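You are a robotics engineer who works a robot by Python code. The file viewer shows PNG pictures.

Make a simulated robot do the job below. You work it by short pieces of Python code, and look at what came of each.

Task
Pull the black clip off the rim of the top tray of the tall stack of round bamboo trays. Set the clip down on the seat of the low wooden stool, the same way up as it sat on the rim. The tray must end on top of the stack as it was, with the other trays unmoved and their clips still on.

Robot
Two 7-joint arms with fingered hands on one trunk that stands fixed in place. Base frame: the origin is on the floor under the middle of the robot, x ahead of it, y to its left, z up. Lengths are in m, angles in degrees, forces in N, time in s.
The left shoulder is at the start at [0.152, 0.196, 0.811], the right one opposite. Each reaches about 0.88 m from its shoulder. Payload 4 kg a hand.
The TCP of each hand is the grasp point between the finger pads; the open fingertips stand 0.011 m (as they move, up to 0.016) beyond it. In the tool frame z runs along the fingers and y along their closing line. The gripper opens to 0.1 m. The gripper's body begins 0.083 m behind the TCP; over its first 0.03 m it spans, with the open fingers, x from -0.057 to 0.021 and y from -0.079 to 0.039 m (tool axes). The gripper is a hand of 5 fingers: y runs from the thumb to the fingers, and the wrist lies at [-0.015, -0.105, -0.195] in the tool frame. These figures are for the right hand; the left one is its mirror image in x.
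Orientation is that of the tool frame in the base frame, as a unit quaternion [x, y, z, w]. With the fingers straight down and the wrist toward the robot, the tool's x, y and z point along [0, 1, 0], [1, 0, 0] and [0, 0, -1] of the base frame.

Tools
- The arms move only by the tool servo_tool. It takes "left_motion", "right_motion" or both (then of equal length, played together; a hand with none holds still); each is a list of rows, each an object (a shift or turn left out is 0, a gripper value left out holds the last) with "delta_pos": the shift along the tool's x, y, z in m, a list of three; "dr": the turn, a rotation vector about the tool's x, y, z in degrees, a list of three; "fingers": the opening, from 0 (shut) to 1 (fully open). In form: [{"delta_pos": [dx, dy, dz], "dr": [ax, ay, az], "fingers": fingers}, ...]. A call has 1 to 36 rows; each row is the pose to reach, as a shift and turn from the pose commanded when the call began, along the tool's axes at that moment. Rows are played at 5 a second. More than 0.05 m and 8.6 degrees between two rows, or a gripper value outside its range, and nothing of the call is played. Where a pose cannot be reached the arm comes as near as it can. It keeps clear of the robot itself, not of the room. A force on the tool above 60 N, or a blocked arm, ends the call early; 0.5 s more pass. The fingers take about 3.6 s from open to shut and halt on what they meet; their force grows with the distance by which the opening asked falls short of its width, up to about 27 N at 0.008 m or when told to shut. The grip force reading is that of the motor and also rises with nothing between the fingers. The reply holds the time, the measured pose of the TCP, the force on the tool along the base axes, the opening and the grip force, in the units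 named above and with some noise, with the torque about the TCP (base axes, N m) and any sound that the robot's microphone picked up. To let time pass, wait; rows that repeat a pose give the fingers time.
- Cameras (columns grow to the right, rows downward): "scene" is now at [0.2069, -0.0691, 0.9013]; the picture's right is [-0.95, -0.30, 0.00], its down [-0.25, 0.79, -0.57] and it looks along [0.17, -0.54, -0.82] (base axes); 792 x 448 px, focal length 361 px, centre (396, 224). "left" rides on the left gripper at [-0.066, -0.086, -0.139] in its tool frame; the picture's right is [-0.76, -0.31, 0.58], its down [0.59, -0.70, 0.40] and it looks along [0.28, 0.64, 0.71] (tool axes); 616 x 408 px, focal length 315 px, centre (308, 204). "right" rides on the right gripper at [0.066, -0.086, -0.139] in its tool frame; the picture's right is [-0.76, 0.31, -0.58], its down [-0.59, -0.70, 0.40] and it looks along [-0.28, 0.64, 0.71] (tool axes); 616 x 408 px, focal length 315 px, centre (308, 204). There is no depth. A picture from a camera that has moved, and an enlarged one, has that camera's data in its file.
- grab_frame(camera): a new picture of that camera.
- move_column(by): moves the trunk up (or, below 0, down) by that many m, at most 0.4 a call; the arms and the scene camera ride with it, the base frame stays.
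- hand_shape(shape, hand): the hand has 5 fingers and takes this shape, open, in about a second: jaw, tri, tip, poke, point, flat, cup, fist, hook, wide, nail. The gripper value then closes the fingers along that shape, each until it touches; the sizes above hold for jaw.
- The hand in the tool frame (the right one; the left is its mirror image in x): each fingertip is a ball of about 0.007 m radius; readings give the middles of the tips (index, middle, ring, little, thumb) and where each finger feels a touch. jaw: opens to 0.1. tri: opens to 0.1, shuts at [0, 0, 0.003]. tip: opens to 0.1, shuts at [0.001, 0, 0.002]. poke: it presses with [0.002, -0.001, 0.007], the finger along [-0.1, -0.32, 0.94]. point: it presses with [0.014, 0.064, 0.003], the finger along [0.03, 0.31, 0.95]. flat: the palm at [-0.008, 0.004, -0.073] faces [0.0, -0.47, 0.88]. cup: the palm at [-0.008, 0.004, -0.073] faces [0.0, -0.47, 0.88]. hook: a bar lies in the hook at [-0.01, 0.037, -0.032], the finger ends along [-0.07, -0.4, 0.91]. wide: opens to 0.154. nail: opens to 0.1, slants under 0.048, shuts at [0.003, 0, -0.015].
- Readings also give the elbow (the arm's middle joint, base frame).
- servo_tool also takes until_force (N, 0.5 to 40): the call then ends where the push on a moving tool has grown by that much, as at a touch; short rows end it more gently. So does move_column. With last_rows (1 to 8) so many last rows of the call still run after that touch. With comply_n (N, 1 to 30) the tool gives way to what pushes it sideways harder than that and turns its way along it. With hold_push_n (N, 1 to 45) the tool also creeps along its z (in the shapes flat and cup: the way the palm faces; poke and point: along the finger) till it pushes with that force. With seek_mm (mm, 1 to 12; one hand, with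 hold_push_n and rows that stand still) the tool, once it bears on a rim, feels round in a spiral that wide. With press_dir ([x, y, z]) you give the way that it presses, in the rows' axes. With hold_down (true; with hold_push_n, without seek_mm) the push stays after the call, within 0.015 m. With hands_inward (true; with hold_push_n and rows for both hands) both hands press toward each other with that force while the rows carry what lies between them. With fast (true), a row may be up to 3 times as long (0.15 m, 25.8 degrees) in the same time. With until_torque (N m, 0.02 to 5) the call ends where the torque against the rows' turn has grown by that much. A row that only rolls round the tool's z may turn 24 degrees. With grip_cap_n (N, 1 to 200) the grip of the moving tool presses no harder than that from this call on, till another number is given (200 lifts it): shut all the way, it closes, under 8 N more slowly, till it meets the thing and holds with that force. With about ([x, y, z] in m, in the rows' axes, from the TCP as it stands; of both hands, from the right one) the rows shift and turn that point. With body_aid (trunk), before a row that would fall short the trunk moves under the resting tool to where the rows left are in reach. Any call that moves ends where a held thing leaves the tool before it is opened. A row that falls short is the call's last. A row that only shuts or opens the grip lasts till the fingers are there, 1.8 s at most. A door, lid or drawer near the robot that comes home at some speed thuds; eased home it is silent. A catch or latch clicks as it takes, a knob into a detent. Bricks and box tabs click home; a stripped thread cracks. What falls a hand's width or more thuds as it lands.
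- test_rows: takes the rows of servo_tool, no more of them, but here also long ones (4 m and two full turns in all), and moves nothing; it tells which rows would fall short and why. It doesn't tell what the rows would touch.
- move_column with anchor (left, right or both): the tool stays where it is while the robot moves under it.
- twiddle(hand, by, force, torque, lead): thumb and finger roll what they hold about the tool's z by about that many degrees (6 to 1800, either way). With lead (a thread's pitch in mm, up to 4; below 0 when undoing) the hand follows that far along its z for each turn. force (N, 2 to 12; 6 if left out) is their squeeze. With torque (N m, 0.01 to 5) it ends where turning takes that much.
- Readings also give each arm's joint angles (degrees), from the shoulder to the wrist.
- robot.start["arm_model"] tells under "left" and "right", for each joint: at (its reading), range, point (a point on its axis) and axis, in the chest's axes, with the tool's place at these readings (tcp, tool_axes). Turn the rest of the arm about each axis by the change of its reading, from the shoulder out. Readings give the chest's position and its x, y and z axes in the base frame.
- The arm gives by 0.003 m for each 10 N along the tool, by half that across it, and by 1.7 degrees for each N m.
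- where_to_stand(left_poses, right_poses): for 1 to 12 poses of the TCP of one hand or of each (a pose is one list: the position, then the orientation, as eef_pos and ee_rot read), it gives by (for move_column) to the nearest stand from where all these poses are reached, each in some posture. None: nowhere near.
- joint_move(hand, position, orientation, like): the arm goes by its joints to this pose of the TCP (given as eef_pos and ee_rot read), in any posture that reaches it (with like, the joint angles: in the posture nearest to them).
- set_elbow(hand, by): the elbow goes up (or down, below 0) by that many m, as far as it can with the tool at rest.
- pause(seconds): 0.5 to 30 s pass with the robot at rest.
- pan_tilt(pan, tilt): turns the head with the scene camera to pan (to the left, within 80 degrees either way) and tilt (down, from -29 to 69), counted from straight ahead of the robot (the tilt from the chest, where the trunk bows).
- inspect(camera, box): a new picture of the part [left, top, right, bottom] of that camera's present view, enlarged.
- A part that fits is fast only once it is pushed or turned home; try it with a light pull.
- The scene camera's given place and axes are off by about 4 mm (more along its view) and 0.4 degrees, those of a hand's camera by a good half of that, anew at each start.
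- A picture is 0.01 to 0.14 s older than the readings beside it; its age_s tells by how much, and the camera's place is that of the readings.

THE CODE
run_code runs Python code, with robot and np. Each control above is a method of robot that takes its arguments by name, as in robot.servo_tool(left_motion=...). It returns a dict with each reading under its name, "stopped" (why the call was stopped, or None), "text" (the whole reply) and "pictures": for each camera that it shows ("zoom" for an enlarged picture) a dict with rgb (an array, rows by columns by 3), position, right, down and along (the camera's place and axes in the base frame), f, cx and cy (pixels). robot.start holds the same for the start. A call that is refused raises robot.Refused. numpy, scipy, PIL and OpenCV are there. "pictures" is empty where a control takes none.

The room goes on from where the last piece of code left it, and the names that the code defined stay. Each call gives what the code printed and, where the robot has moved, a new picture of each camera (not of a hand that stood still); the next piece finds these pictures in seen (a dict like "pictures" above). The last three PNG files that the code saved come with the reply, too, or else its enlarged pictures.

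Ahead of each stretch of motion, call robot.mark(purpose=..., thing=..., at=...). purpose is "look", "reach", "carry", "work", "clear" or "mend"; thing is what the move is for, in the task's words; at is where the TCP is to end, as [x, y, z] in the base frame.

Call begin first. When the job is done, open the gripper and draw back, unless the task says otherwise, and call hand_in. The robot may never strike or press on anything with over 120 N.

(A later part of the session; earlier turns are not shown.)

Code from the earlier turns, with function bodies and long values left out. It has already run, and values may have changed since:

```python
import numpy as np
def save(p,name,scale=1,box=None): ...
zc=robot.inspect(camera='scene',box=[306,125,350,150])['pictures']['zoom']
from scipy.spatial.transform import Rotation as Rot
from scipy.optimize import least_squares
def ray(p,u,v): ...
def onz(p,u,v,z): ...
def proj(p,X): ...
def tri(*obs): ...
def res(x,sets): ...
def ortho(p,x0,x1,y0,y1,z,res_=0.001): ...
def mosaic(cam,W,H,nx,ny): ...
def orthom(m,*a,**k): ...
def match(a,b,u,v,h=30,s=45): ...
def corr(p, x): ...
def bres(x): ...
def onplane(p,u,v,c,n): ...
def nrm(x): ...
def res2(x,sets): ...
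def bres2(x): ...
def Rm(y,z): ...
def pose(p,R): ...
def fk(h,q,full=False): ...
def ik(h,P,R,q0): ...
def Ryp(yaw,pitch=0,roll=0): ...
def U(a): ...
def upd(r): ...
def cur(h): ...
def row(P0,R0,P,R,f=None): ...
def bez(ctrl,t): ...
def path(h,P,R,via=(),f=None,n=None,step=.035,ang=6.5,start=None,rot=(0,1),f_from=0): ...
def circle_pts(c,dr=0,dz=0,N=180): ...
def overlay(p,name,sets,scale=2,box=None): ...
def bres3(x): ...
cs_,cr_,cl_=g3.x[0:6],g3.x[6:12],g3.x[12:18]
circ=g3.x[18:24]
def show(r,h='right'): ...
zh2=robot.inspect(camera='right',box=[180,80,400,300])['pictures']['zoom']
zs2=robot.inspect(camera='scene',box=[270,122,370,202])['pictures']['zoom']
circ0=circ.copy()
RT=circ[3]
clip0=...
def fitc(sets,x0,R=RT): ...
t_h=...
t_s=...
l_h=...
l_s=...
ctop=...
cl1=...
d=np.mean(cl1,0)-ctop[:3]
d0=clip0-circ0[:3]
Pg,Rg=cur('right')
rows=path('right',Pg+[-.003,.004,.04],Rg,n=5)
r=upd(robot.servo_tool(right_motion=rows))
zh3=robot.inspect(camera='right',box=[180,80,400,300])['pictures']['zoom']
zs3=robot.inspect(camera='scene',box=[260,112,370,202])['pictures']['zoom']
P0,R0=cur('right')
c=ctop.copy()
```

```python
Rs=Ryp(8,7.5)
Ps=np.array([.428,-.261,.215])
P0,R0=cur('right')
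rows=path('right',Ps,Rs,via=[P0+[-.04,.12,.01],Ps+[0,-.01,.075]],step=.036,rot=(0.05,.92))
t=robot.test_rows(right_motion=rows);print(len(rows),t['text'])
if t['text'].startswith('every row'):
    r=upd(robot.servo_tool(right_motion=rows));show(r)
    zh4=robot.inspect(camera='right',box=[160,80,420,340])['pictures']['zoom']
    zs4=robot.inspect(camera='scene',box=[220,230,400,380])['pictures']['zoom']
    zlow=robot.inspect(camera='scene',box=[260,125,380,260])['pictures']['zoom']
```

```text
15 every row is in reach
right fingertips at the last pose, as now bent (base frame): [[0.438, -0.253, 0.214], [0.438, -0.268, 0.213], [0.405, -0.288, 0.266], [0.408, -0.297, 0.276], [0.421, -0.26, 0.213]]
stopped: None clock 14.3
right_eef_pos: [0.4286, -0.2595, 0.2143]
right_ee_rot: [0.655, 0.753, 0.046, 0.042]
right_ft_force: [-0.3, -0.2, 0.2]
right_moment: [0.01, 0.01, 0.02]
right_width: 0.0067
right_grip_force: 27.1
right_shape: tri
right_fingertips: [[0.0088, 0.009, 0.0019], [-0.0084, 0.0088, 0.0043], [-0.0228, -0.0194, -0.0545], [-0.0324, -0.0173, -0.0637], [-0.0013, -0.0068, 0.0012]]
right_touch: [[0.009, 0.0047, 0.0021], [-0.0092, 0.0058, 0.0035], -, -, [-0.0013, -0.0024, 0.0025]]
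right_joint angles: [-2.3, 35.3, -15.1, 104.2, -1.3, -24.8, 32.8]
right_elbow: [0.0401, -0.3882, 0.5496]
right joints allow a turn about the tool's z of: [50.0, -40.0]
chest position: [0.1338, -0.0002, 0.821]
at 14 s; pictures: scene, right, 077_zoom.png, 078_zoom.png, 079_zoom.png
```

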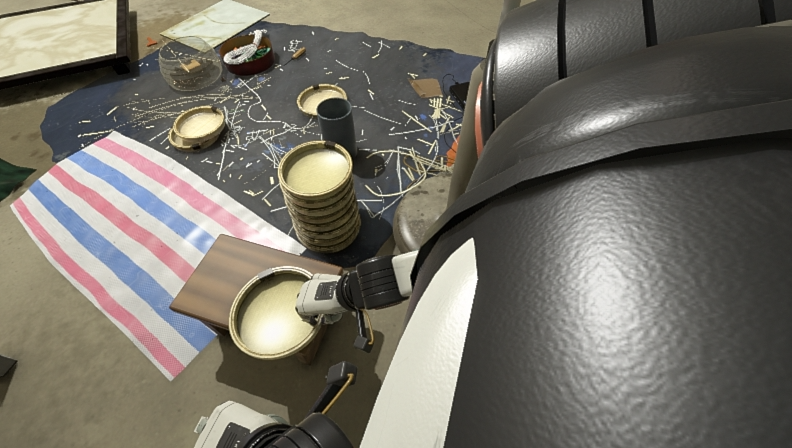

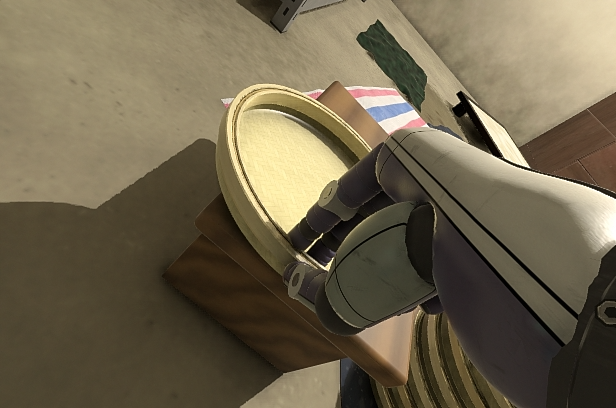

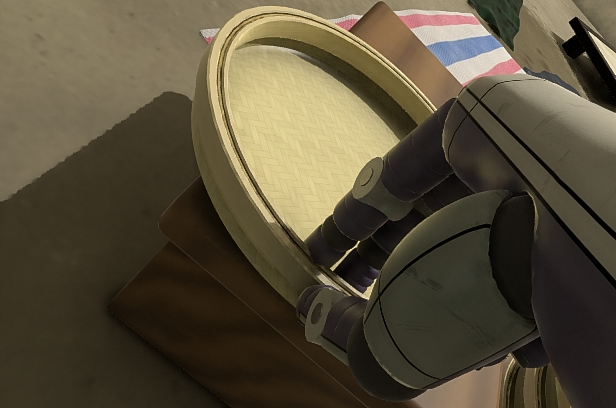

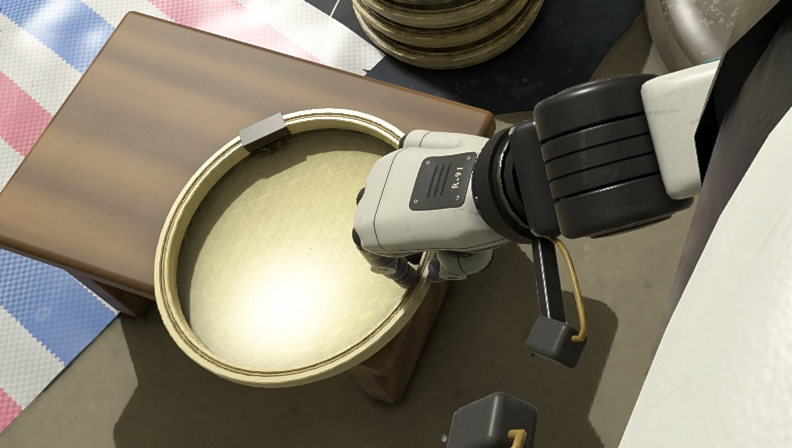

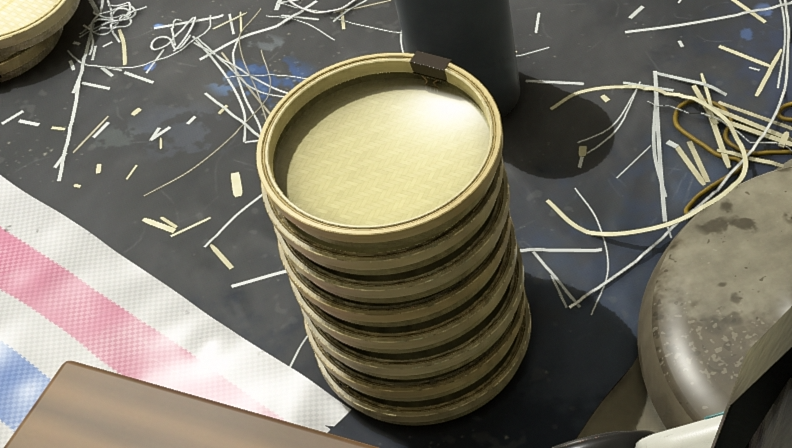

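```python
zs4=robot.inspect(camera='scene',box=[220,258,340,368])['pictures']['zoom']
zh4=robot.inspect(camera='right',box=[180,75,400,295])['pictures']['zoom']
zl4=robot.inspect(camera='left',box=[400,0,616,230])['pictures']['zoom']
P0,R0=cur('right');c=np.r_[P0+.0914*U(12)+[0,0,.004],RT,0,0]
overlay(corr(zh4,cr_),'a.png',[(circle_pts(c,N=72),(255,0,0))],2.5,(100,0,520,408))
overlay(corr(zs4,cs_),'b.png',[(circle_pts(c,N=72),(255,0,0))],2,(100,0,700,448))
overlay(corr(zl4,cl_),'c.png',[(circle_pts(c,N=72),(255,0,0))],2,(100,0,616,408))
```

```text
at 14 s; pictures: a.png, b.png, c.png
```

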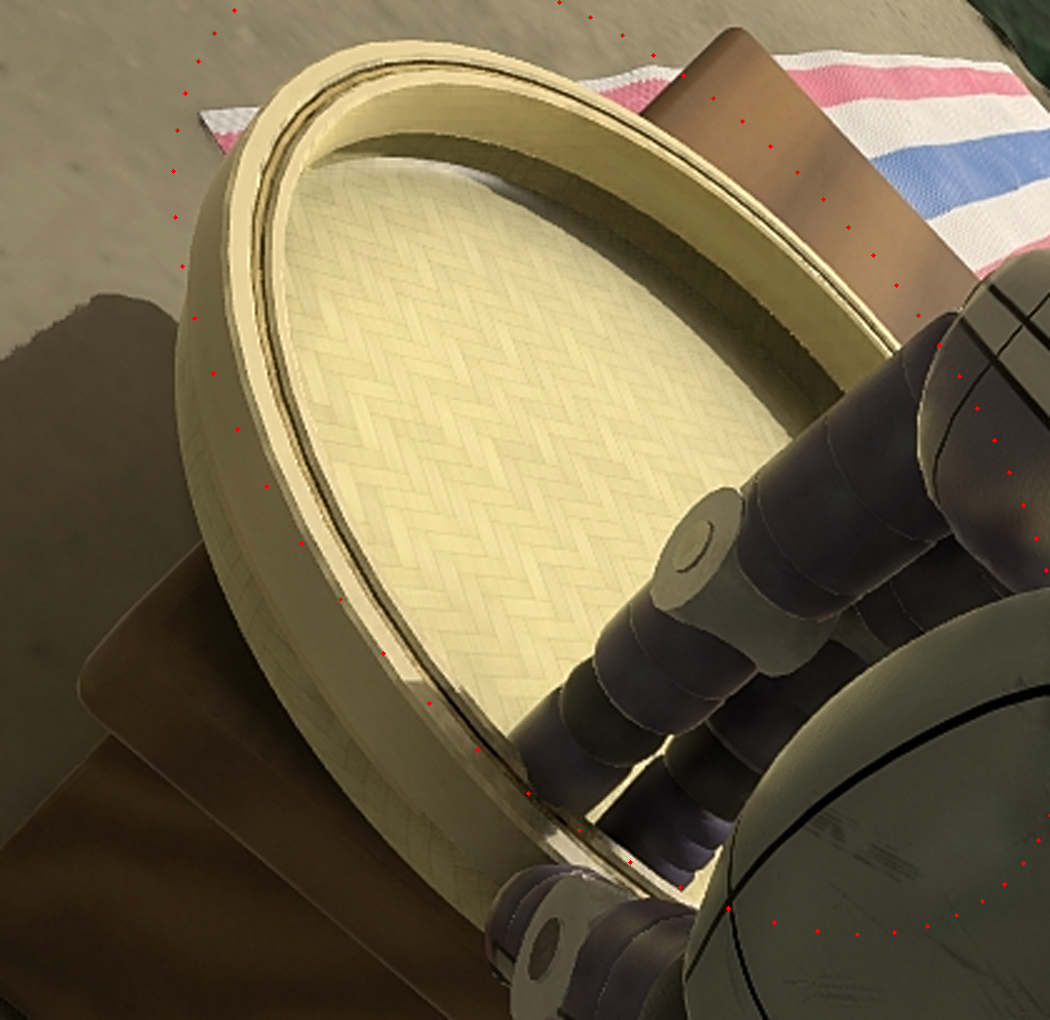

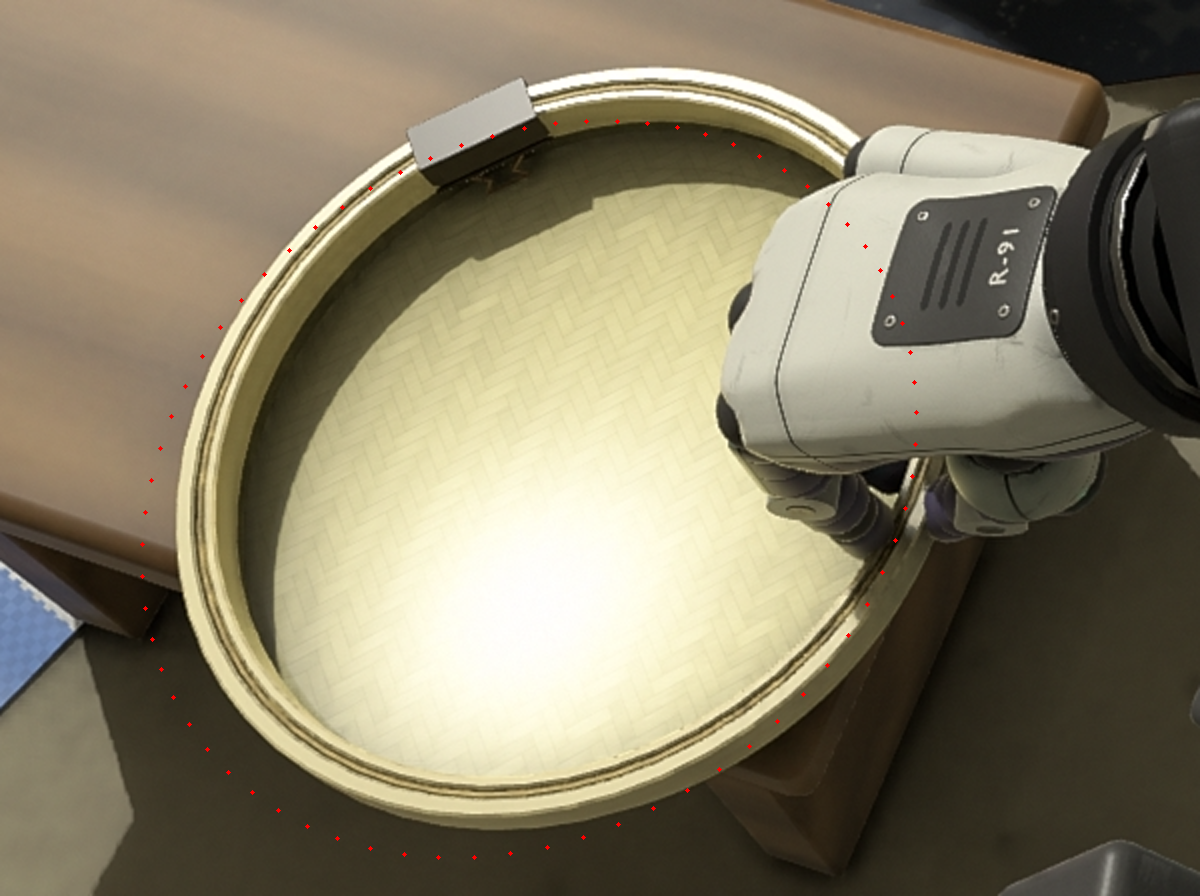

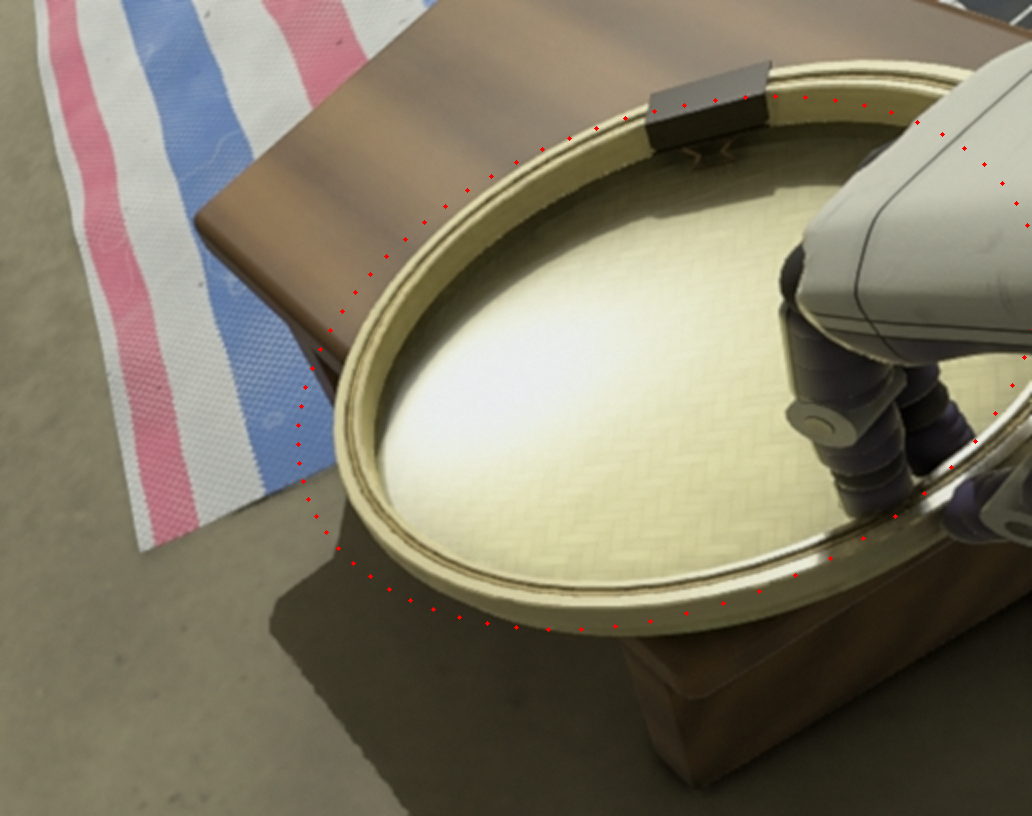

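```python
a4=np.array([(430,64),(360,77),(305,118),(270,180),(260,260),(275,360),(315,480),(370,590),(430,685),(500,765),(520,78),(600,106),(700,165),(800,247),(870,325),(620,860)])/2.5+[100,0]
b4=np.array([(660,85),(580,91),(750,97),(820,133),(380,182),(300,257),(240,350),(207,440),(196,520),(213,620),(270,710),(370,772),(480,793),(600,781),(720,728),(820,645),(880,562)])/2+[100,0]
c4=np.array([(860,72),(800,76),(930,81),(620,128),(520,180),(430,255),(372,335),(350,420),(372,495),(450,560),(560,587),(680,584),(800,553),(880,518),(1000,430)])/2+[100,0]
sets=[(corr(zh4,cr_),a4),(corr(zs4,cs_),b4),(corr(zl4,cl_),c4)]
c,e=fitc(sets,c);print(np.round(c,4),e)
for s in sets: print(np.round(fitc([s],c)[0],4))
print('centre in tool',R0.T@(c[:3]-P0),R0.T@nrm(c))
cl=[onplane(corr(zs4,cs_),u/2+100,v/2,c[:3]+nrm(c)*.002,nrm(c)) for u,v in [(407,130),(524,77),(536,118),(418,170)]]
d=np.mean(cl,0)-c[:3];print(np.mean(cl,0),np.degrees(np.arctan2(d[1],d[0])))
chov=c.copy()
```

```text
[ 0.518  -0.2566  0.2127  0.0914  0.0652  0.0039] [-0.6 -0.6 -0.6 -0.2 -0.  -0.2  0.1  0.5  1.2  0.7 -0.7  0.7  1.5  1.8
 -0.5 -1.6 -1.4 -1.2 -0.7 -1.5 -1.2 -0.7 -0.7 -0.3  0.4  0.8  0.8  0.3
  0.3  1.2  1.1  0.6 -0.4  1.5  1.4  0.2 -0.4  0.1 -0.4 -0.4 -0.9 -1.8
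 -2.2 -2.3 -1.6 -1.5 -1.4 -2.1]
[ 5.290e-01 -2.550e-01  2.047e-01  9.140e-02  3.060e-02 -3.000e-04]
[ 0.5186 -0.256   0.2108  0.0914  0.0662  0.0063]
[ 0.5201 -0.2586  0.2109  0.0914  0.0679  0.0042]
centre in tool [-0.00948046  0.08800903  0.01264725] [-0.00816717  0.1884813  -0.98204282]
[ 0.581468   -0.3196741   0.21082782] -44.80402257440507
at 14 s; pictures: none, as the robot has not moved
```

```python
P0,R0=cur('right');Rs=Ryp(8,10)
W=[(np.array([.428,-.264,.212]),.35),(np.array([.4275,-.269,.208]),.75),(np.array([.427,-.271,.204]),1),(np.array([.427,-.271,.200]),1)]+[(np.array([.427,-.271,z]),1) for z in np.arange(.1975,.184,-.0025)]
rv=Rot.from_matrix(R0.T@Rs).as_rotvec()
rows=[row(P0,R0,P,R0@Rot.from_rotvec(rv*a).as_matrix()) for P,a in W]
r=upd(robot.servo_tool(right_motion=rows,until_force=2.0));show(r)
zs5=robot.inspect(camera='scene',box=[220,250,350,368])['pictures']['zoom']
zh5=robot.inspect(camera='right',box=[160,75,420,335])['pictures']['zoom']
zl5=robot.inspect(camera='left',box=[400,0,616,230])['pictures']['zoom']
```

```text
stopped: stopped in row 7 (right hand): the force on the tool changed by as much as was asked; the commanded pose now lies on the row's line, as far along as the tool got clock 16.4
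right_eef_pos: [0.4268, -0.2737, 0.1975]
right_ee_rot: [0.652, 0.753, 0.066, 0.059]
right_ft_force: [-0.1, 0.4, -0.2]
right_moment: [0.03, 0.03, -0.03]
right_width: 0.0034
right_grip_force: 27.2
right_shape: tri
right_fingertips: [[0.0079, 0.0086, 0.0029], [-0.0105, 0.0089, 0.0039], [-0.0228, -0.0194, -0.0545], [-0.0324, -0.0173, -0.0637], [-0.0021, -0.0081, 0.001]]
right_touch: [[0.0089, 0.0037, 0.0001], [-0.0098, 0.0042, 0.0029], -, -, [-0.0014, -0.0028, 0.0023]]
right_joint angles: [-2.8, 33.6, -13.6, 98.9, -3.0, -17.1, 32.6]
right_elbow: [0.0356, -0.3775, 0.5459]
right joints allow a turn about the tool's z of: [40.0, -290.0]
chest position: [0.1338, -0.0002, 0.821]
stopped in row 7 (right hand): the force on the tool changed by as much as was asked; the commanded pose now lies on the row's line, as far along as the tool got
at 16 s; pictures: scene, right, 085_zoom.png, 086_zoom.png, 087_zoom.png
```

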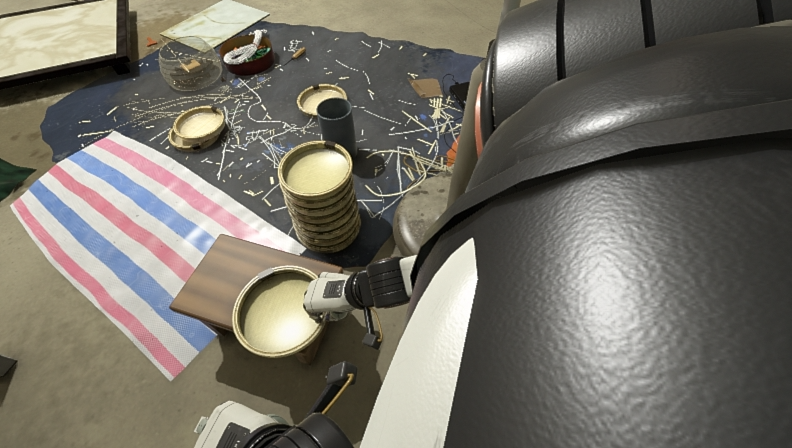

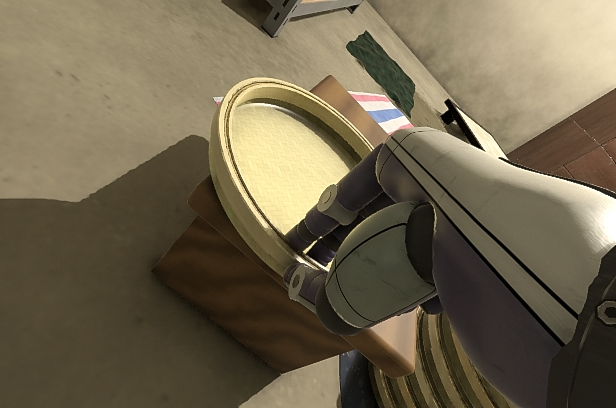

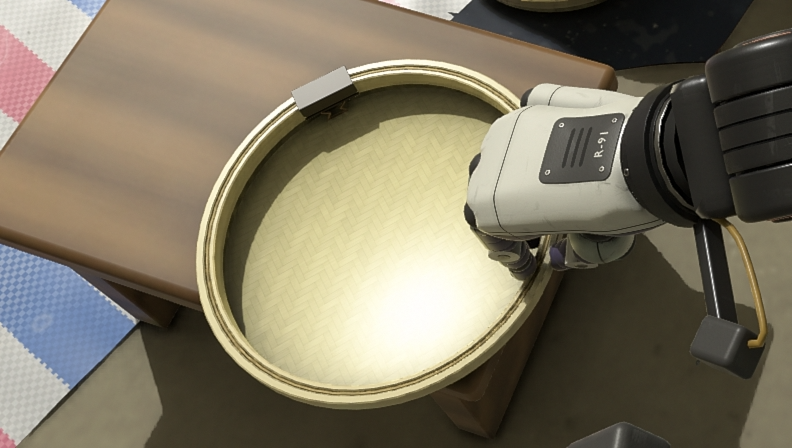

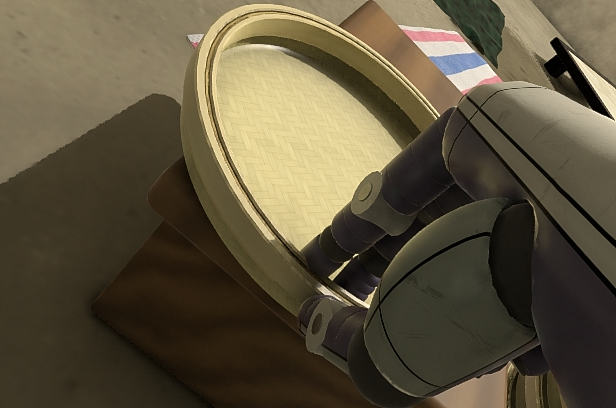

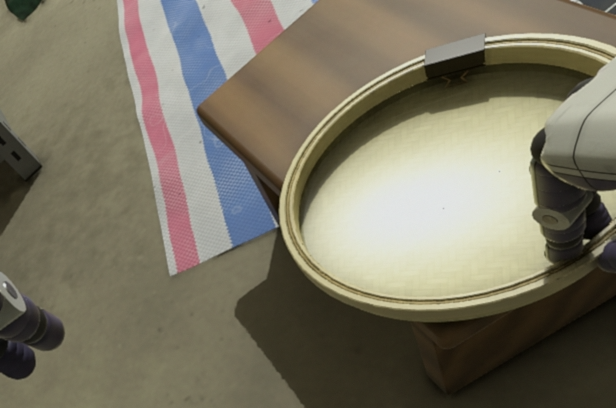

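```python
from scipy.ndimage import map_coordinates, gaussian_filter1d
def findrim(p,c,span=.006,N=120):
    im=np.asarray(p['rgb'],float);out=[]
    drs=np.arange(-span-.004,span+.004,.0002)
    UV=np.array([proj(p,circle_pts(c,dr,0,N)) for dr in drs])
    ch=[map_coordinates(im[...,k],[UV[...,1]-.5,UV[...,0]-.5],order=1,cval=0) for k in range(3)]
    I=gaussian_filter1d((ch[0]+ch[1])/2,3,axis=0);Y=gaussian_filter1d(ch[0]-ch[2],3,axis=0);k=12
    S=np.minimum(I[:-2*k],I[2*k:])-I[k:-k]
    for j in range(N):
        i=np.argmax(S[:,j])
        if S[i,j]>18 and Y[i+k,j]>25 and I[i+2*k,j]>120: out.append(UV[i+k,j])
    return np.array(out)
def autofit(ps,c,spans=(.008,.004,.002)):
    for sp in spans:
        sets=[(p,findrim(p,c,sp)) for p in ps]
        s=least_squares(lambda x:res2(np.r_[x[:3],RT,x[3:]],sets)/.0007,np.r_[c[:3],c[4:]],loss='cauchy' if sp<.005 else 'soft_l1',x_scale=.01)
        c=np.r_[s.x[:3],RT,s.x[3:]]
    return c,[len(a[1]) for a in sets],round(float(np.median(np.abs(s.fun)))*.7,2)
c=np.array([.515,-.267,.202,RT,0,0])
ps=[corr(zs5,cs_),corr(zl5,cl_),corr(zh5,cr_)]
c,k,e=autofit(ps,c);print(np.round(c,4),k,e)
for p in ps:
    a=autofit([p],c,(.004,.002));print(np.round(a[0],4),a[1:])
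overlay(ps[0],'a.png',[(circle_pts(c,N=72),(255,0,0))],1.5)
```

```text
[ 0.5171 -0.2638  0.2018  0.0914 -0.0022  0.0008] [88, 80, 63] 0.43
[ 0.5192 -0.2644  0.1972  0.0914 -0.0055  0.0028] ([90], 0.04)
[ 0.5186 -0.2649  0.2008  0.0914 -0.005   0.0009] ([81], 0.03)
[ 0.5167 -0.2635  0.2018  0.0914 -0.0026  0.0012] ([63], 0.15)
at 16 s; pictures: a.png
```

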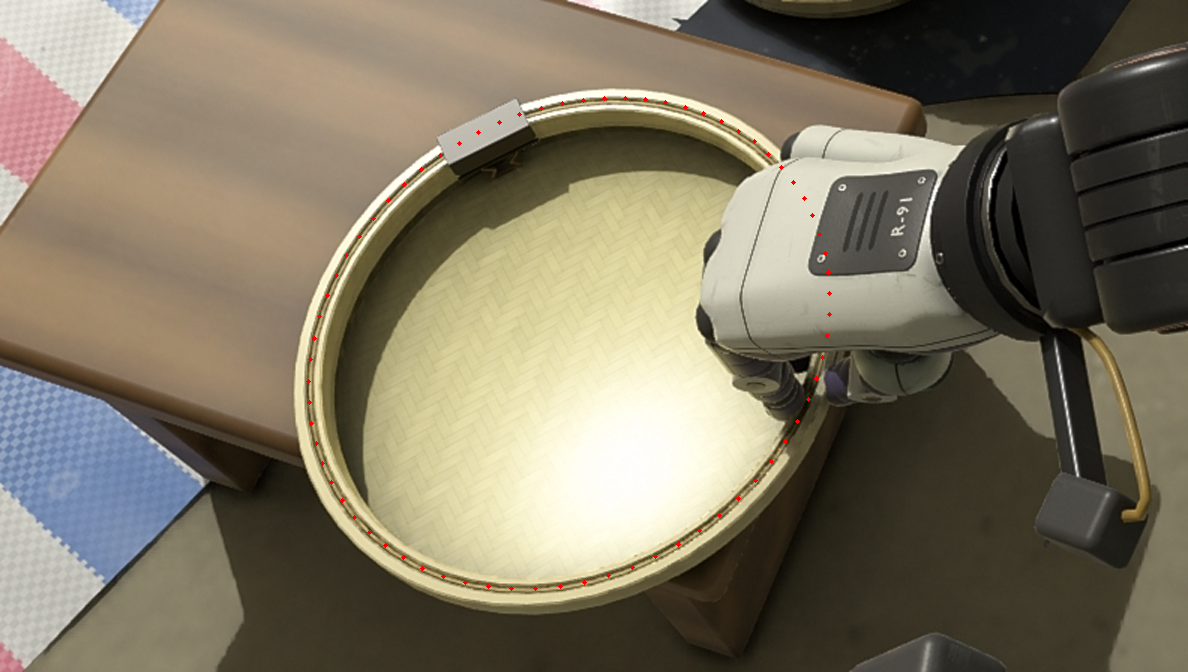

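```python
cst=c.copy()
Prel,Rrel=cur('right')
robot.mark(purpose='clear',thing='top tray',at=[float(a) for a in Prel])
r=upd(robot.servo_tool(right_motion=[{'fingers':0.34}]));show(r)
robot.mark(purpose='reach',thing='top tray, to hold it down',at=[.48,-.21,.183])
r=upd(robot.hand_shape(shape='point',hand='left'));show(r,'left')
zs6=robot.inspect(camera='scene',box=[220,250,350,368])['pictures']['zoom']
zl6=robot.inspect(camera='left',box=[400,0,616,230])['pictures']['zoom']
zh6=robot.inspect(camera='right',box=[160,75,420,335])['pictures']['zoom']
c,k,e=autofit([corr(zs6,cs_),corr(zl6,cl_),corr(zh6,cr_)],cst);print(np.round(c,4),k,e);cst=c.copy()
zsc=robot.inspect(camera='scene',box=[252,260,286,286])['pictures']['zoom']
zlc=robot.inspect(camera='left',box=[550,5,616,65])['pictures']['zoom']
save(zsc,'a.png');save(zlc,'b.png',1.5)
```

```text
stopped: None clock 18.3
right_eef_pos: [0.4269, -0.2737, 0.197]
right_ee_rot: [0.652, 0.753, 0.065, 0.06]
right_ft_force: [-0.1, 0.3, 0.8]
right_mean force: [-0.05, 0.02, 0.16]
right_moment: [0.0, -0.03, -0.03]
right_width: 0.035
right_grip_force: 0.1
right_shape: tri
right_fingertips: [[0.008, 0.0241, 0.0041], [-0.0094, 0.0235, 0.0033], [-0.0241, -0.0171, -0.0405], [-0.0332, -0.0172, -0.0502], [-0.0012, -0.0245, 0.0025]]
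right_joint angles: [-2.7, 33.5, -13.5, 98.8, -3.2, -17.0, 32.5]
right_elbow: [0.0374, -0.3805, 0.5452]
right joints allow a turn about the tool's z of: [40.0, -290.0]
chest position: [0.1338, -0.0002, 0.821]
stopped: None clock 19.9
left_eef_pos: [0.3763, -0.0573, 0.385]
left_ee_rot: [0.708, 0.707, 0.001, 0.0]
left_ft_force: [0.2, 0.5, -0.2]
left_moment: [0.01, 0.01, 0.0]
left_width: 0.0
left_grip_force: 0.0
left_shape: point
left_fingertips: [[-0.014, 0.0628, -0.0041], [0.0083, -0.0181, -0.0375], [0.0235, -0.0212, -0.0444], [0.0373, -0.0183, -0.0446], [-0.0206, 0.0326, -0.0251]]
left_joint angles: [4.5, -2.6, -49.3, 126.1, -42.3, -82.3, 36.2]
left_elbow: [0.0426, 0.1581, 0.4886]
chest position: [0.1338, -0.0002, 0.821]
[ 5.178e-01 -2.672e-01  2.008e-01  9.140e-02  2.000e-04 -5.400e-03] [88, 79, 59] 0.5
at 20 s; pictures: scene, right, left, a.png, b.png
```

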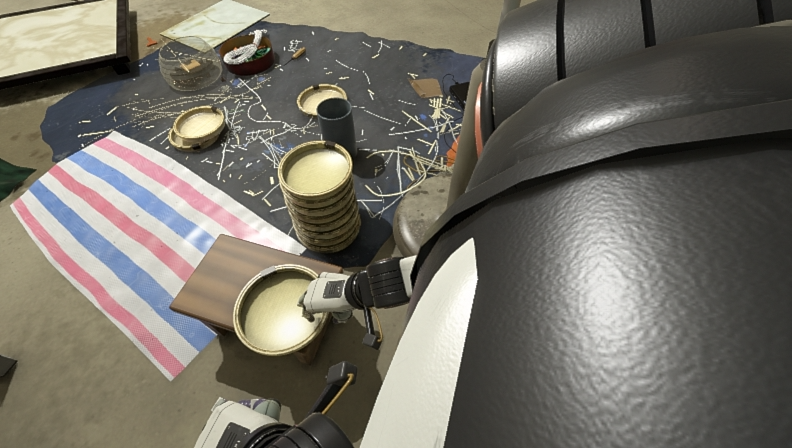

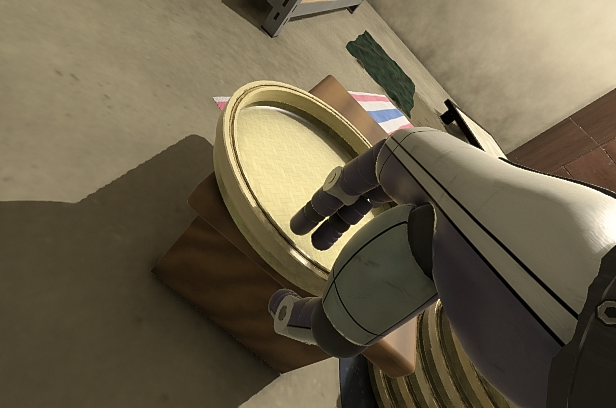

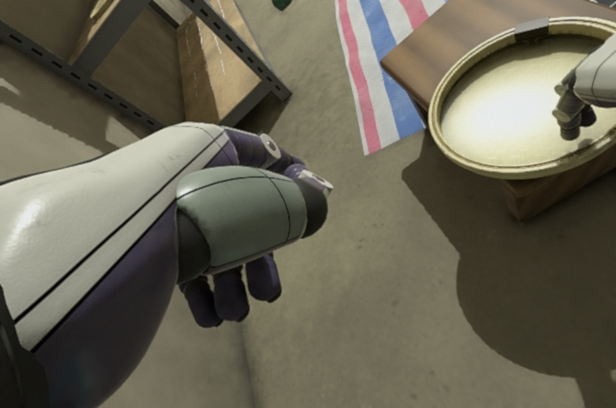

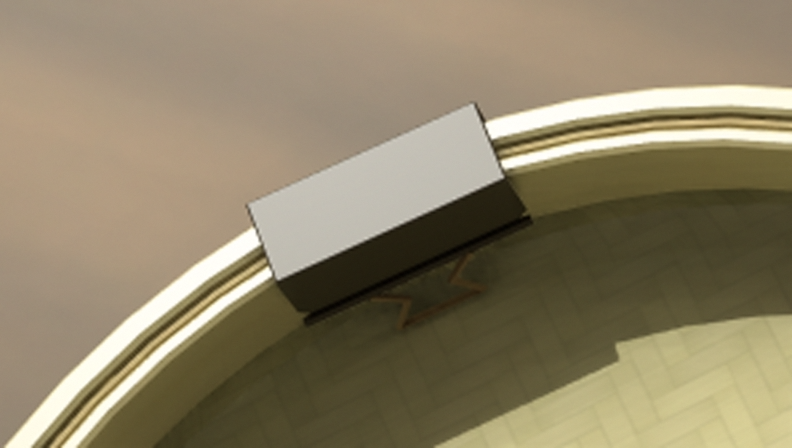

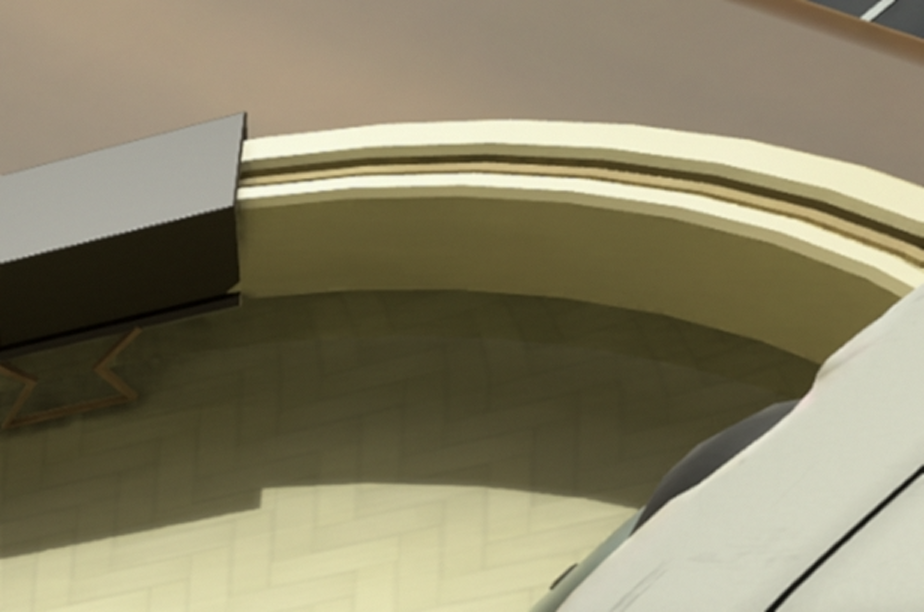

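```python
ps_=corr(zsc,cs_);pl_=corr(zlc,cl_)
print(tri((ps_,474,102),(pl_,244/1.5,113/1.5)),tri((ps_,504,177),(pl_,233/1.5,206/1.5)),tri((ps_,531,220),(pl_,241/1.5,300/1.5)),tri((ps_,481,290),(pl_,134/1.5,398/1.5)),sep='\n')
cl=np.array([onz(ps_,u,v,.2035) for u,v in [(247,206),(474,102),(504,177),(277,283)]])
print(np.round(cl,4));cc=cl.mean(0);d=cc-cst[:3];t=(cl[0]+cl[3]-cl[1]-cl[2])/2
print(cc,np.degrees(np.arctan2(d[1],d[0])),np.degrees(np.arctan2(t[1],t[0]))-90,np.linalg.norm(d),np.linalg.norm(t),np.linalg.norm(cl[1]-cl[2]))
ang_clip_on_stool=np.degrees(np.arctan2(d[1],d[0]))
RC=Ryp(ang_clip_on_stool,0);PC=np.array([cc[0],cc[1],.245])
RL=Ryp(-50,0);tipL=np.array([cst[0],cst[1],.179])+.005*U(-45);PL=tipL-RL@np.array([-.014,.063,.003])
P0,R0=cur('right');PL0,RL0=cur('left')
rowsR=path('right',PC,RC,via=[P0+[0,0,.07],P0+[.01,0,.075],PC+[-.02,.01,.02]],n=16,rot=(.1,1))
PLpre=PL+[0,0,.02]
rowsL=path('left',PLpre,RL,via=[PL0+[.06,-.07,0],PLpre+[-.005,.005,.12]],n=16)
print(PL,robot.test_rows(right_motion=rowsR,left_motion=rowsL)['text'])
# clearance of the cameras and bodies on the way
def pts(h,P,R):
    s=1 if h=='right' else -1
    L=[(.072,-.096,-.15,.028),(.03,-.09,-.15,.015),(-.015,-.105,-.195,.048),(-.015,-.08,-.146,.042),(0,-.03,-.11,.03),(-.035,-.03,-.11,.028),(.003,.015,-.08,.022),(-.035,.01,-.085,.022)]
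    L+=[(0,-.05,-.07,.02),(0,-.04,-.02,.013),(0,.035,-.03,.018)] if h=='right' else [(.012,.045,-.045,.011),(.014,.063,-.004,.008),(-.02,.01,-.03,.025)]
    return [(P+R@np.array([s*x,y,z]),r) for x,y,z,r in L]
def clr(PR,RR,PL_,RL_): return min(np.linalg.norm(a-b)-r1-r2 for a,r1 in pts('right',PR,RR) for b,r2 in pts('left',PL_,RL_))
def unrow(P0,R0,w): return P0+R0@np.array(w['delta_pos']),R0@Rot.from_rotvec(w['dr'],degrees=True).as_matrix()
print([round(clr(*unrow(P0,R0,a),*unrow(PL0,RL0,b)),3) for a,b in zip(rowsR,rowsL)],clr(np.array([cc[0],cc[1],.198]),RC,PL,RL))
print(np.round([unrow(P0,R0,a)[0] for a in rowsR],3))
```

```text
(array([ 0.57529247, -0.3437935 ,  0.20612575]), [4.1295943217948546e-05, 4.129594321798817e-05])
(array([ 0.56598404, -0.33491061,  0.20594289]), [0.00013085104238597182, 0.0001308510423860163])
(array([ 0.56608865, -0.33528349,  0.19268486]), [0.0002438914618290122, 0.00024389146182910218])
(array([ 0.5725144 , -0.32753778,  0.1827365 ]), [0.00042130425745767844, 0.0004213042574577332])
[[ 0.5984 -0.3216  0.2035]
 [ 0.5767 -0.3448  0.2035]
 [ 0.5673 -0.3357  0.2035]
 [ 0.5888 -0.3126  0.2035]]
[ 0.58280061 -0.3286923   0.2035    ] -43.42750348138184 -42.93765211618309 0.089492641345932 0.03164938870680615 0.0130388123157783
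[ 0.49160013 -0.21347454  0.182     ] every row is in reach
left fingertips at the last pose, as now bent (base frame): [[0.522, -0.27, 0.205], [0.488, -0.194, 0.239], [0.497, -0.182, 0.246], [0.509, -0.176, 0.246], [0.499, -0.251, 0.226]]
right fingertips at the last pose, as now bent (base frame): [[0.605, -0.339, 0.241], [0.594, -0.352, 0.241], [0.554, -0.335, 0.286], [0.548, -0.342, 0.294], [0.564, -0.312, 0.242]]
[np.float64(0.164), np.float64(0.155), np.float64(0.142), np.float64(0.119), np.float64(0.091), np.float64(0.064), np.float64(0.041), np.float64(0.011), np.float64(-0.019), np.float64(-0.035), np.float64(-0.017), np.float64(0.009), np.float64(0.027), np.float64(0.033), np.float64(0.039), np.float64(0.041)] 0.033774867371358715
[[ 0.427 -0.274  0.199]
 [ 0.427 -0.274  0.206]
 [ 0.427 -0.274  0.217]
 [ 0.429 -0.274  0.23 ]
 [ 0.436 -0.276  0.245]
 [ 0.449 -0.28   0.256]
 [ 0.466 -0.286  0.262]
 [ 0.485 -0.292  0.263]
 [ 0.504 -0.299  0.263]
 [ 0.522 -0.305  0.262]
 [ 0.539 -0.311  0.259]
 [ 0.554 -0.317  0.257]
 [ 0.566 -0.322  0.253]
 [ 0.576 -0.325  0.25 ]
 [ 0.581 -0.328  0.246]
 [ 0.583 -0.329  0.245]]
at 20 s; pictures: scene
```

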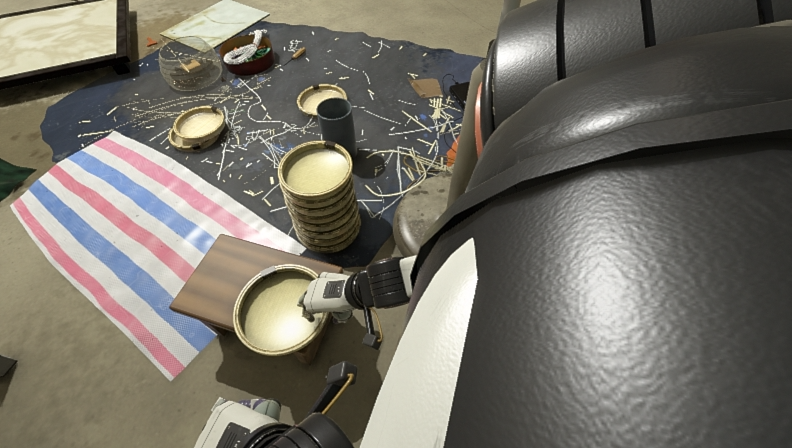

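```python
rowsR=path('right',PC,RC,via=[P0+[0,0,.06],P0+[.02,-.02,.06],PC+[-.03,-.01,.015]],n=13,rot=(.08,1))
rowsL=path('left',PLpre,RL,via=[PL0+[.04,-.03,-.06],PLpre+[-.03,.04,.06]],n=13)
D=6
rowsR2=rowsR+[rowsR[-1]]*D;rowsL2=[row(PL0,RL0,PL0,RL0)]*D+rowsL
print([float(round(clr(*unrow(P0,R0,a),*unrow(PL0,RL0,b)),3)) for a,b in zip(rowsR2,rowsL2)])
print(robot.test_rows(right_motion=rowsR2,left_motion=rowsL2)['text'])
print(np.round([unrow(P0,R0,a)[0] for a in rowsR],3));print(np.round([unrow(PL0,RL0,a)[0] for a in rowsL],3))
```

```text
[0.164, 0.158, 0.144, 0.129, 0.124, 0.111, 0.102, 0.095, 0.09, 0.088, 0.084, 0.079, 0.075, 0.065, 0.056, 0.054, 0.049, 0.043, 0.041]
every row is in reach
left fingertips at the last pose, as now bent (base frame): [[0.522, -0.27, 0.205], [0.488, -0.194, 0.239], [0.497, -0.182, 0.246], [0.509, -0.176, 0.246], [0.499, -0.251, 0.226]]
right fingertips at the last pose, as now bent (base frame): [[0.605, -0.339, 0.241], [0.594, -0.352, 0.241], [0.554, -0.335, 0.286], [0.548, -0.342, 0.294], [0.564, -0.312, 0.242]]
[[ 0.427 -0.274  0.2  ]
 [ 0.427 -0.274  0.21 ]
 [ 0.43  -0.276  0.224]
 [ 0.439 -0.282  0.239]
 [ 0.455 -0.291  0.249]
 [ 0.475 -0.301  0.253]
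 [ 0.497 -0.31   0.255]
 [ 0.518 -0.318  0.255]
 [ 0.539 -0.324  0.254]
 [ 0.556 -0.328  0.252]
 [ 0.571 -0.33   0.249]
 [ 0.58  -0.329  0.246]
 [ 0.583 -0.329  0.245]]
[[ 0.379 -0.059  0.382]
 [ 0.385 -0.065  0.372]
 [ 0.394 -0.074  0.358]
 [ 0.406 -0.087  0.342]
 [ 0.418 -0.104  0.323]
 [ 0.431 -0.122  0.303]
 [ 0.444 -0.142  0.283]
 [ 0.457 -0.161  0.264]
 [ 0.468 -0.179  0.245]
 [ 0.478 -0.193  0.228]
 [ 0.485 -0.204  0.215]
 [ 0.49  -0.211  0.205]
 [ 0.492 -0.213  0.202]]
at 20 s; pictures: scene
```

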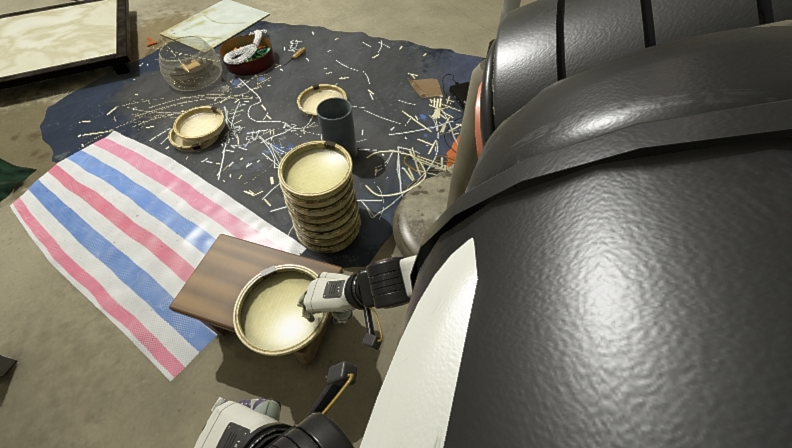

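```python
robot.mark(purpose='reach',thing='black clip (right hand) and the top tray, to hold it down (left hand)',at=[float(cc[0]),float(cc[1]),.2])
r=upd(robot.servo_tool(right_motion=rowsR2,left_motion=rowsL2));show(r,'both')
zh7=robot.inspect(camera='right',box=[190,170,370,340])['pictures']['zoom']
cl2=cl.copy();cl2[:,2]=.2045
overlay(corr(zh7,cr_),'a.png',[(circle_pts(cst,N=72),(255,0,0)),(cl2,(0,255,0))],2)
```

```text
stopped: None clock 24.2
left_eef_pos: [0.4935, -0.2136, 0.2012]
left_ee_rot: [0.939, 0.343, -0.001, 0.001]
left_ft_force: [-0.5, -0.1, -0.2]
left_moment: [-0.04, -0.03, 0.01]
left_width: 0.0929
left_grip_force: 0.0
left_shape: point
left_fingertips: [[-0.0136, 0.0623, -0.0038], [0.009, -0.019, -0.0445], [0.0228, -0.0226, -0.0518], [0.0341, -0.0186, -0.0546], [-0.0181, 0.0304, -0.0253]]
left_joint angles: [50.3, -4.2, -71.9, 62.4, 8.0, -39.8, 22.7]
left_elbow: [0.2976, 0.1429, 0.5043]
right_eef_pos: [0.5817, -0.3282, 0.245]
right_ee_rot: [0.918, 0.395, 0.002, -0.001]
right_ft_force: [0.3, 0.0, 0.1]
right_moment: [0.0, -0.02, 0.0]
right_width: 0.035
right_grip_force: 0.1
right_shape: tri
right_fingertips: [[0.008, 0.0241, 0.0041], [-0.0094, 0.0235, 0.0033], [-0.0237, -0.0159, -0.041], [-0.0331, -0.0162, -0.0483], [-0.0012, -0.0245, 0.0025]]
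right_joint angles: [25.8, 11.3, -0.3, 90.0, -16.2, -63.3, 50.7]
right_elbow: [0.1775, -0.2642, 0.4771]
left joints allow a turn about the tool's z of: [60.0, -50.0]
right joints allow a turn about the tool's z of: [140.0, -170.0]
chest position: [0.1338, -0.0002, 0.8211]
at 24 s; pictures: scene, right, left, a.png
```

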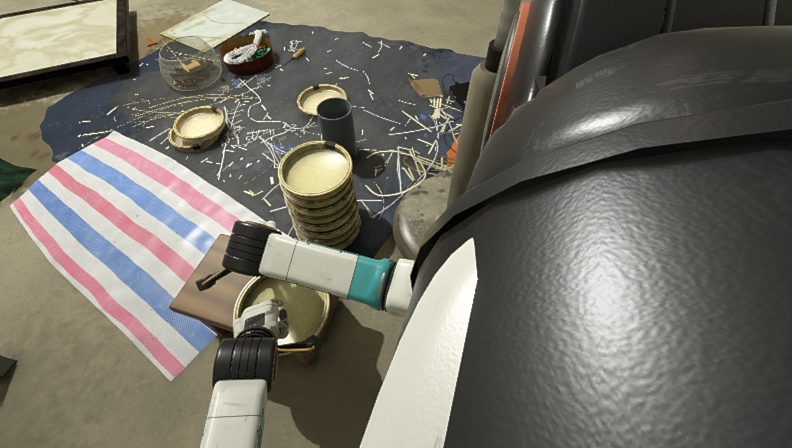

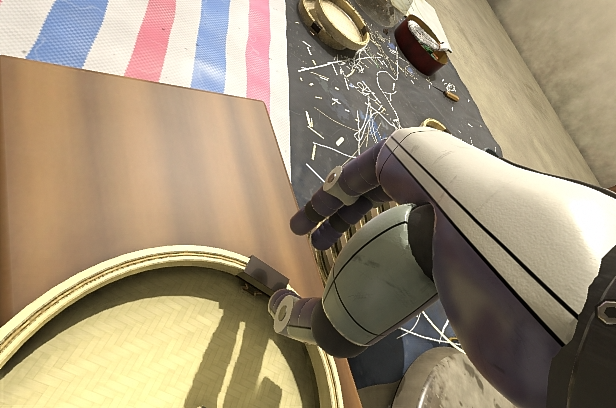

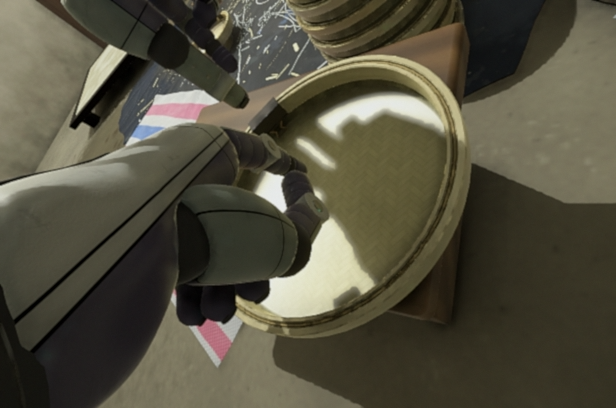

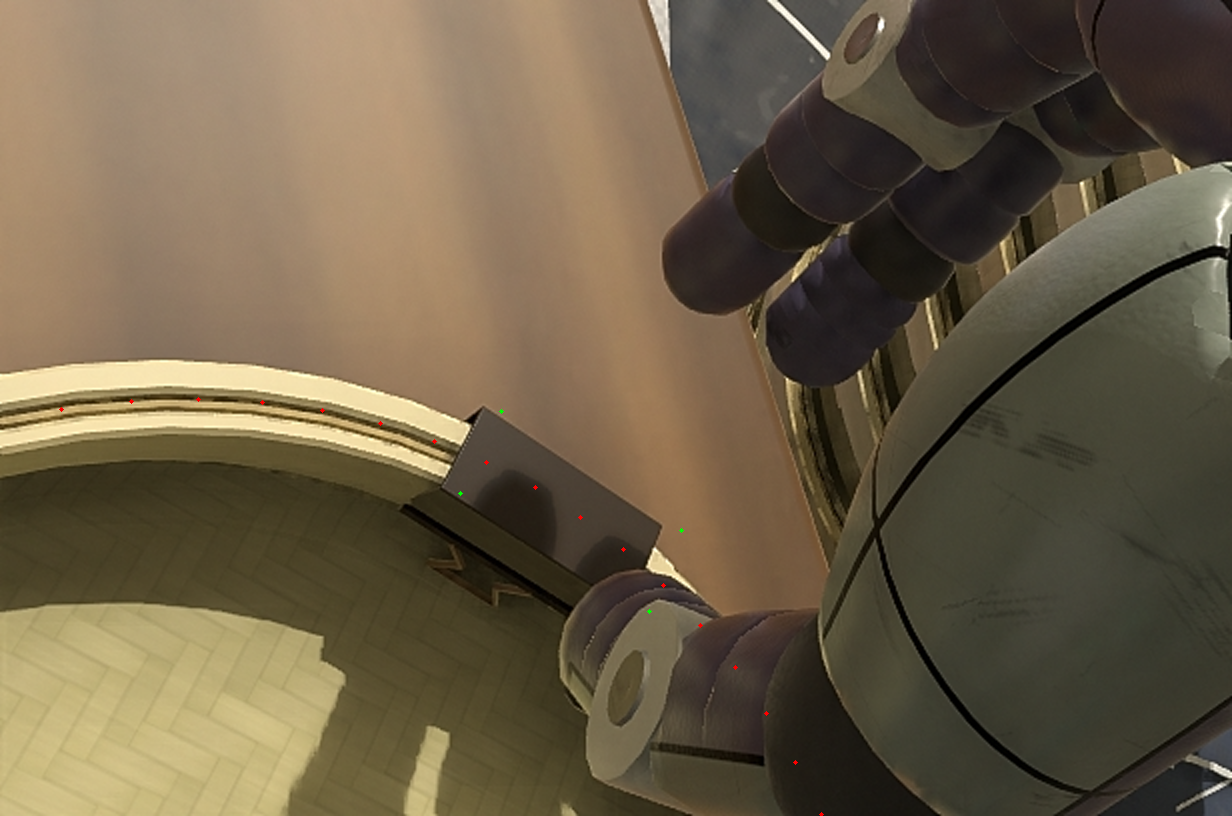

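```python
ph=corr(zh7,cr_)
print(tri((ph,483/2,407/2),(ps_,247,206)),tri((ph,662/2,527/2),(ps_,474,102),(pl_,244/1.5,113/1.5)),tri((ph,441/2,487/2),(ps_,277,283)),sep='\n')
for z in (.202,.2035,.205):
    q=np.array([onz(ph,u/2,v/2,z) for u,v in [(483,407),(662,527),(441,487)]]);t=q[0]-q[1]
    print(z,np.round((q[1]+q[2])/2,4),np.linalg.norm(t),np.linalg.norm(q[0]-q[2]),np.degrees(np.arctan2(t[1],t[0]))-90)
PL0,RL0=cur('left')
robot.mark(purpose='work',thing='top tray, hold it down',at=[float(PL0[0]),float(PL0[1]),.181])
rows=[row(PL0,RL0,PL0-[0,0,dz],RL0) for dz in (.004,.009,.013,.016,.018,.020,.022,.024,.026,.028)]
r=upd(robot.servo_tool(left_motion=rows,until_force=3));show(r,'left')
```

```text
(array([ 0.60106852, -0.32313321,  0.19810318]), [0.0004838565011629985, 0.00048385650116314935])
(array([ 0.57810506, -0.34533529,  0.20173489]), [0.0013886930343275916, 0.00046709101632976067, 0.0013243553914344965])
(array([ 0.59134206, -0.31390532,  0.19821052]), [0.0005567724967590266, 0.0005567724967591213])
0.202 [ 0.5843 -0.3274  0.202 ] 0.0318053987192653 0.013120151944193368 -43.55821776571911
0.2035 [ 0.5842 -0.3265  0.2035] 0.031545334888833654 0.013012872139259423 -43.5582177657191
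0.205 [ 0.584  -0.3256  0.205 ] 0.031285271058402134 0.012905592334325403 -43.55821776571918
stopped: stopped in row 9 (left hand): the force on the tool changed by as much as was asked; the commanded pose now lies on the row's line, as far along as the tool got clock 26.5
left_eef_pos: [0.4939, -0.214, 0.1791]
left_ee_rot: [0.939, 0.344, 0.0, 0.003]
left_ft_force: [-0.3, -0.6, -0.2]
left_moment: [-0.1, -0.04, 0.0]
left_width: 0.0929
left_grip_force: 0.0
left_shape: point
left_fingertips: [[-0.0141, 0.0628, -0.0039], [0.009, -0.019, -0.0445], [0.0228, -0.0226, -0.0518], [0.0341, -0.0186, -0.0546], [-0.0181, 0.0304, -0.0253]]
left_touch: [[-0.0137, 0.0638, 0.0021], -, -, -, -]
left_joint angles: [55.6, -4.9, -82.5, 55.9, 9.7, -34.0, 33.1]
left_elbow: [0.3195, 0.1378, 0.5175]
left joints allow a turn about the tool's z of: [20.0, -50.0]
chest position: [0.1346, 0.0003, 0.8207]
stopped in row 9 (left hand): the force on the tool changed by as much as was asked; the commanded pose now lies on the row's line, as far along as the tool got
at 27 s; pictures: scene, left
```

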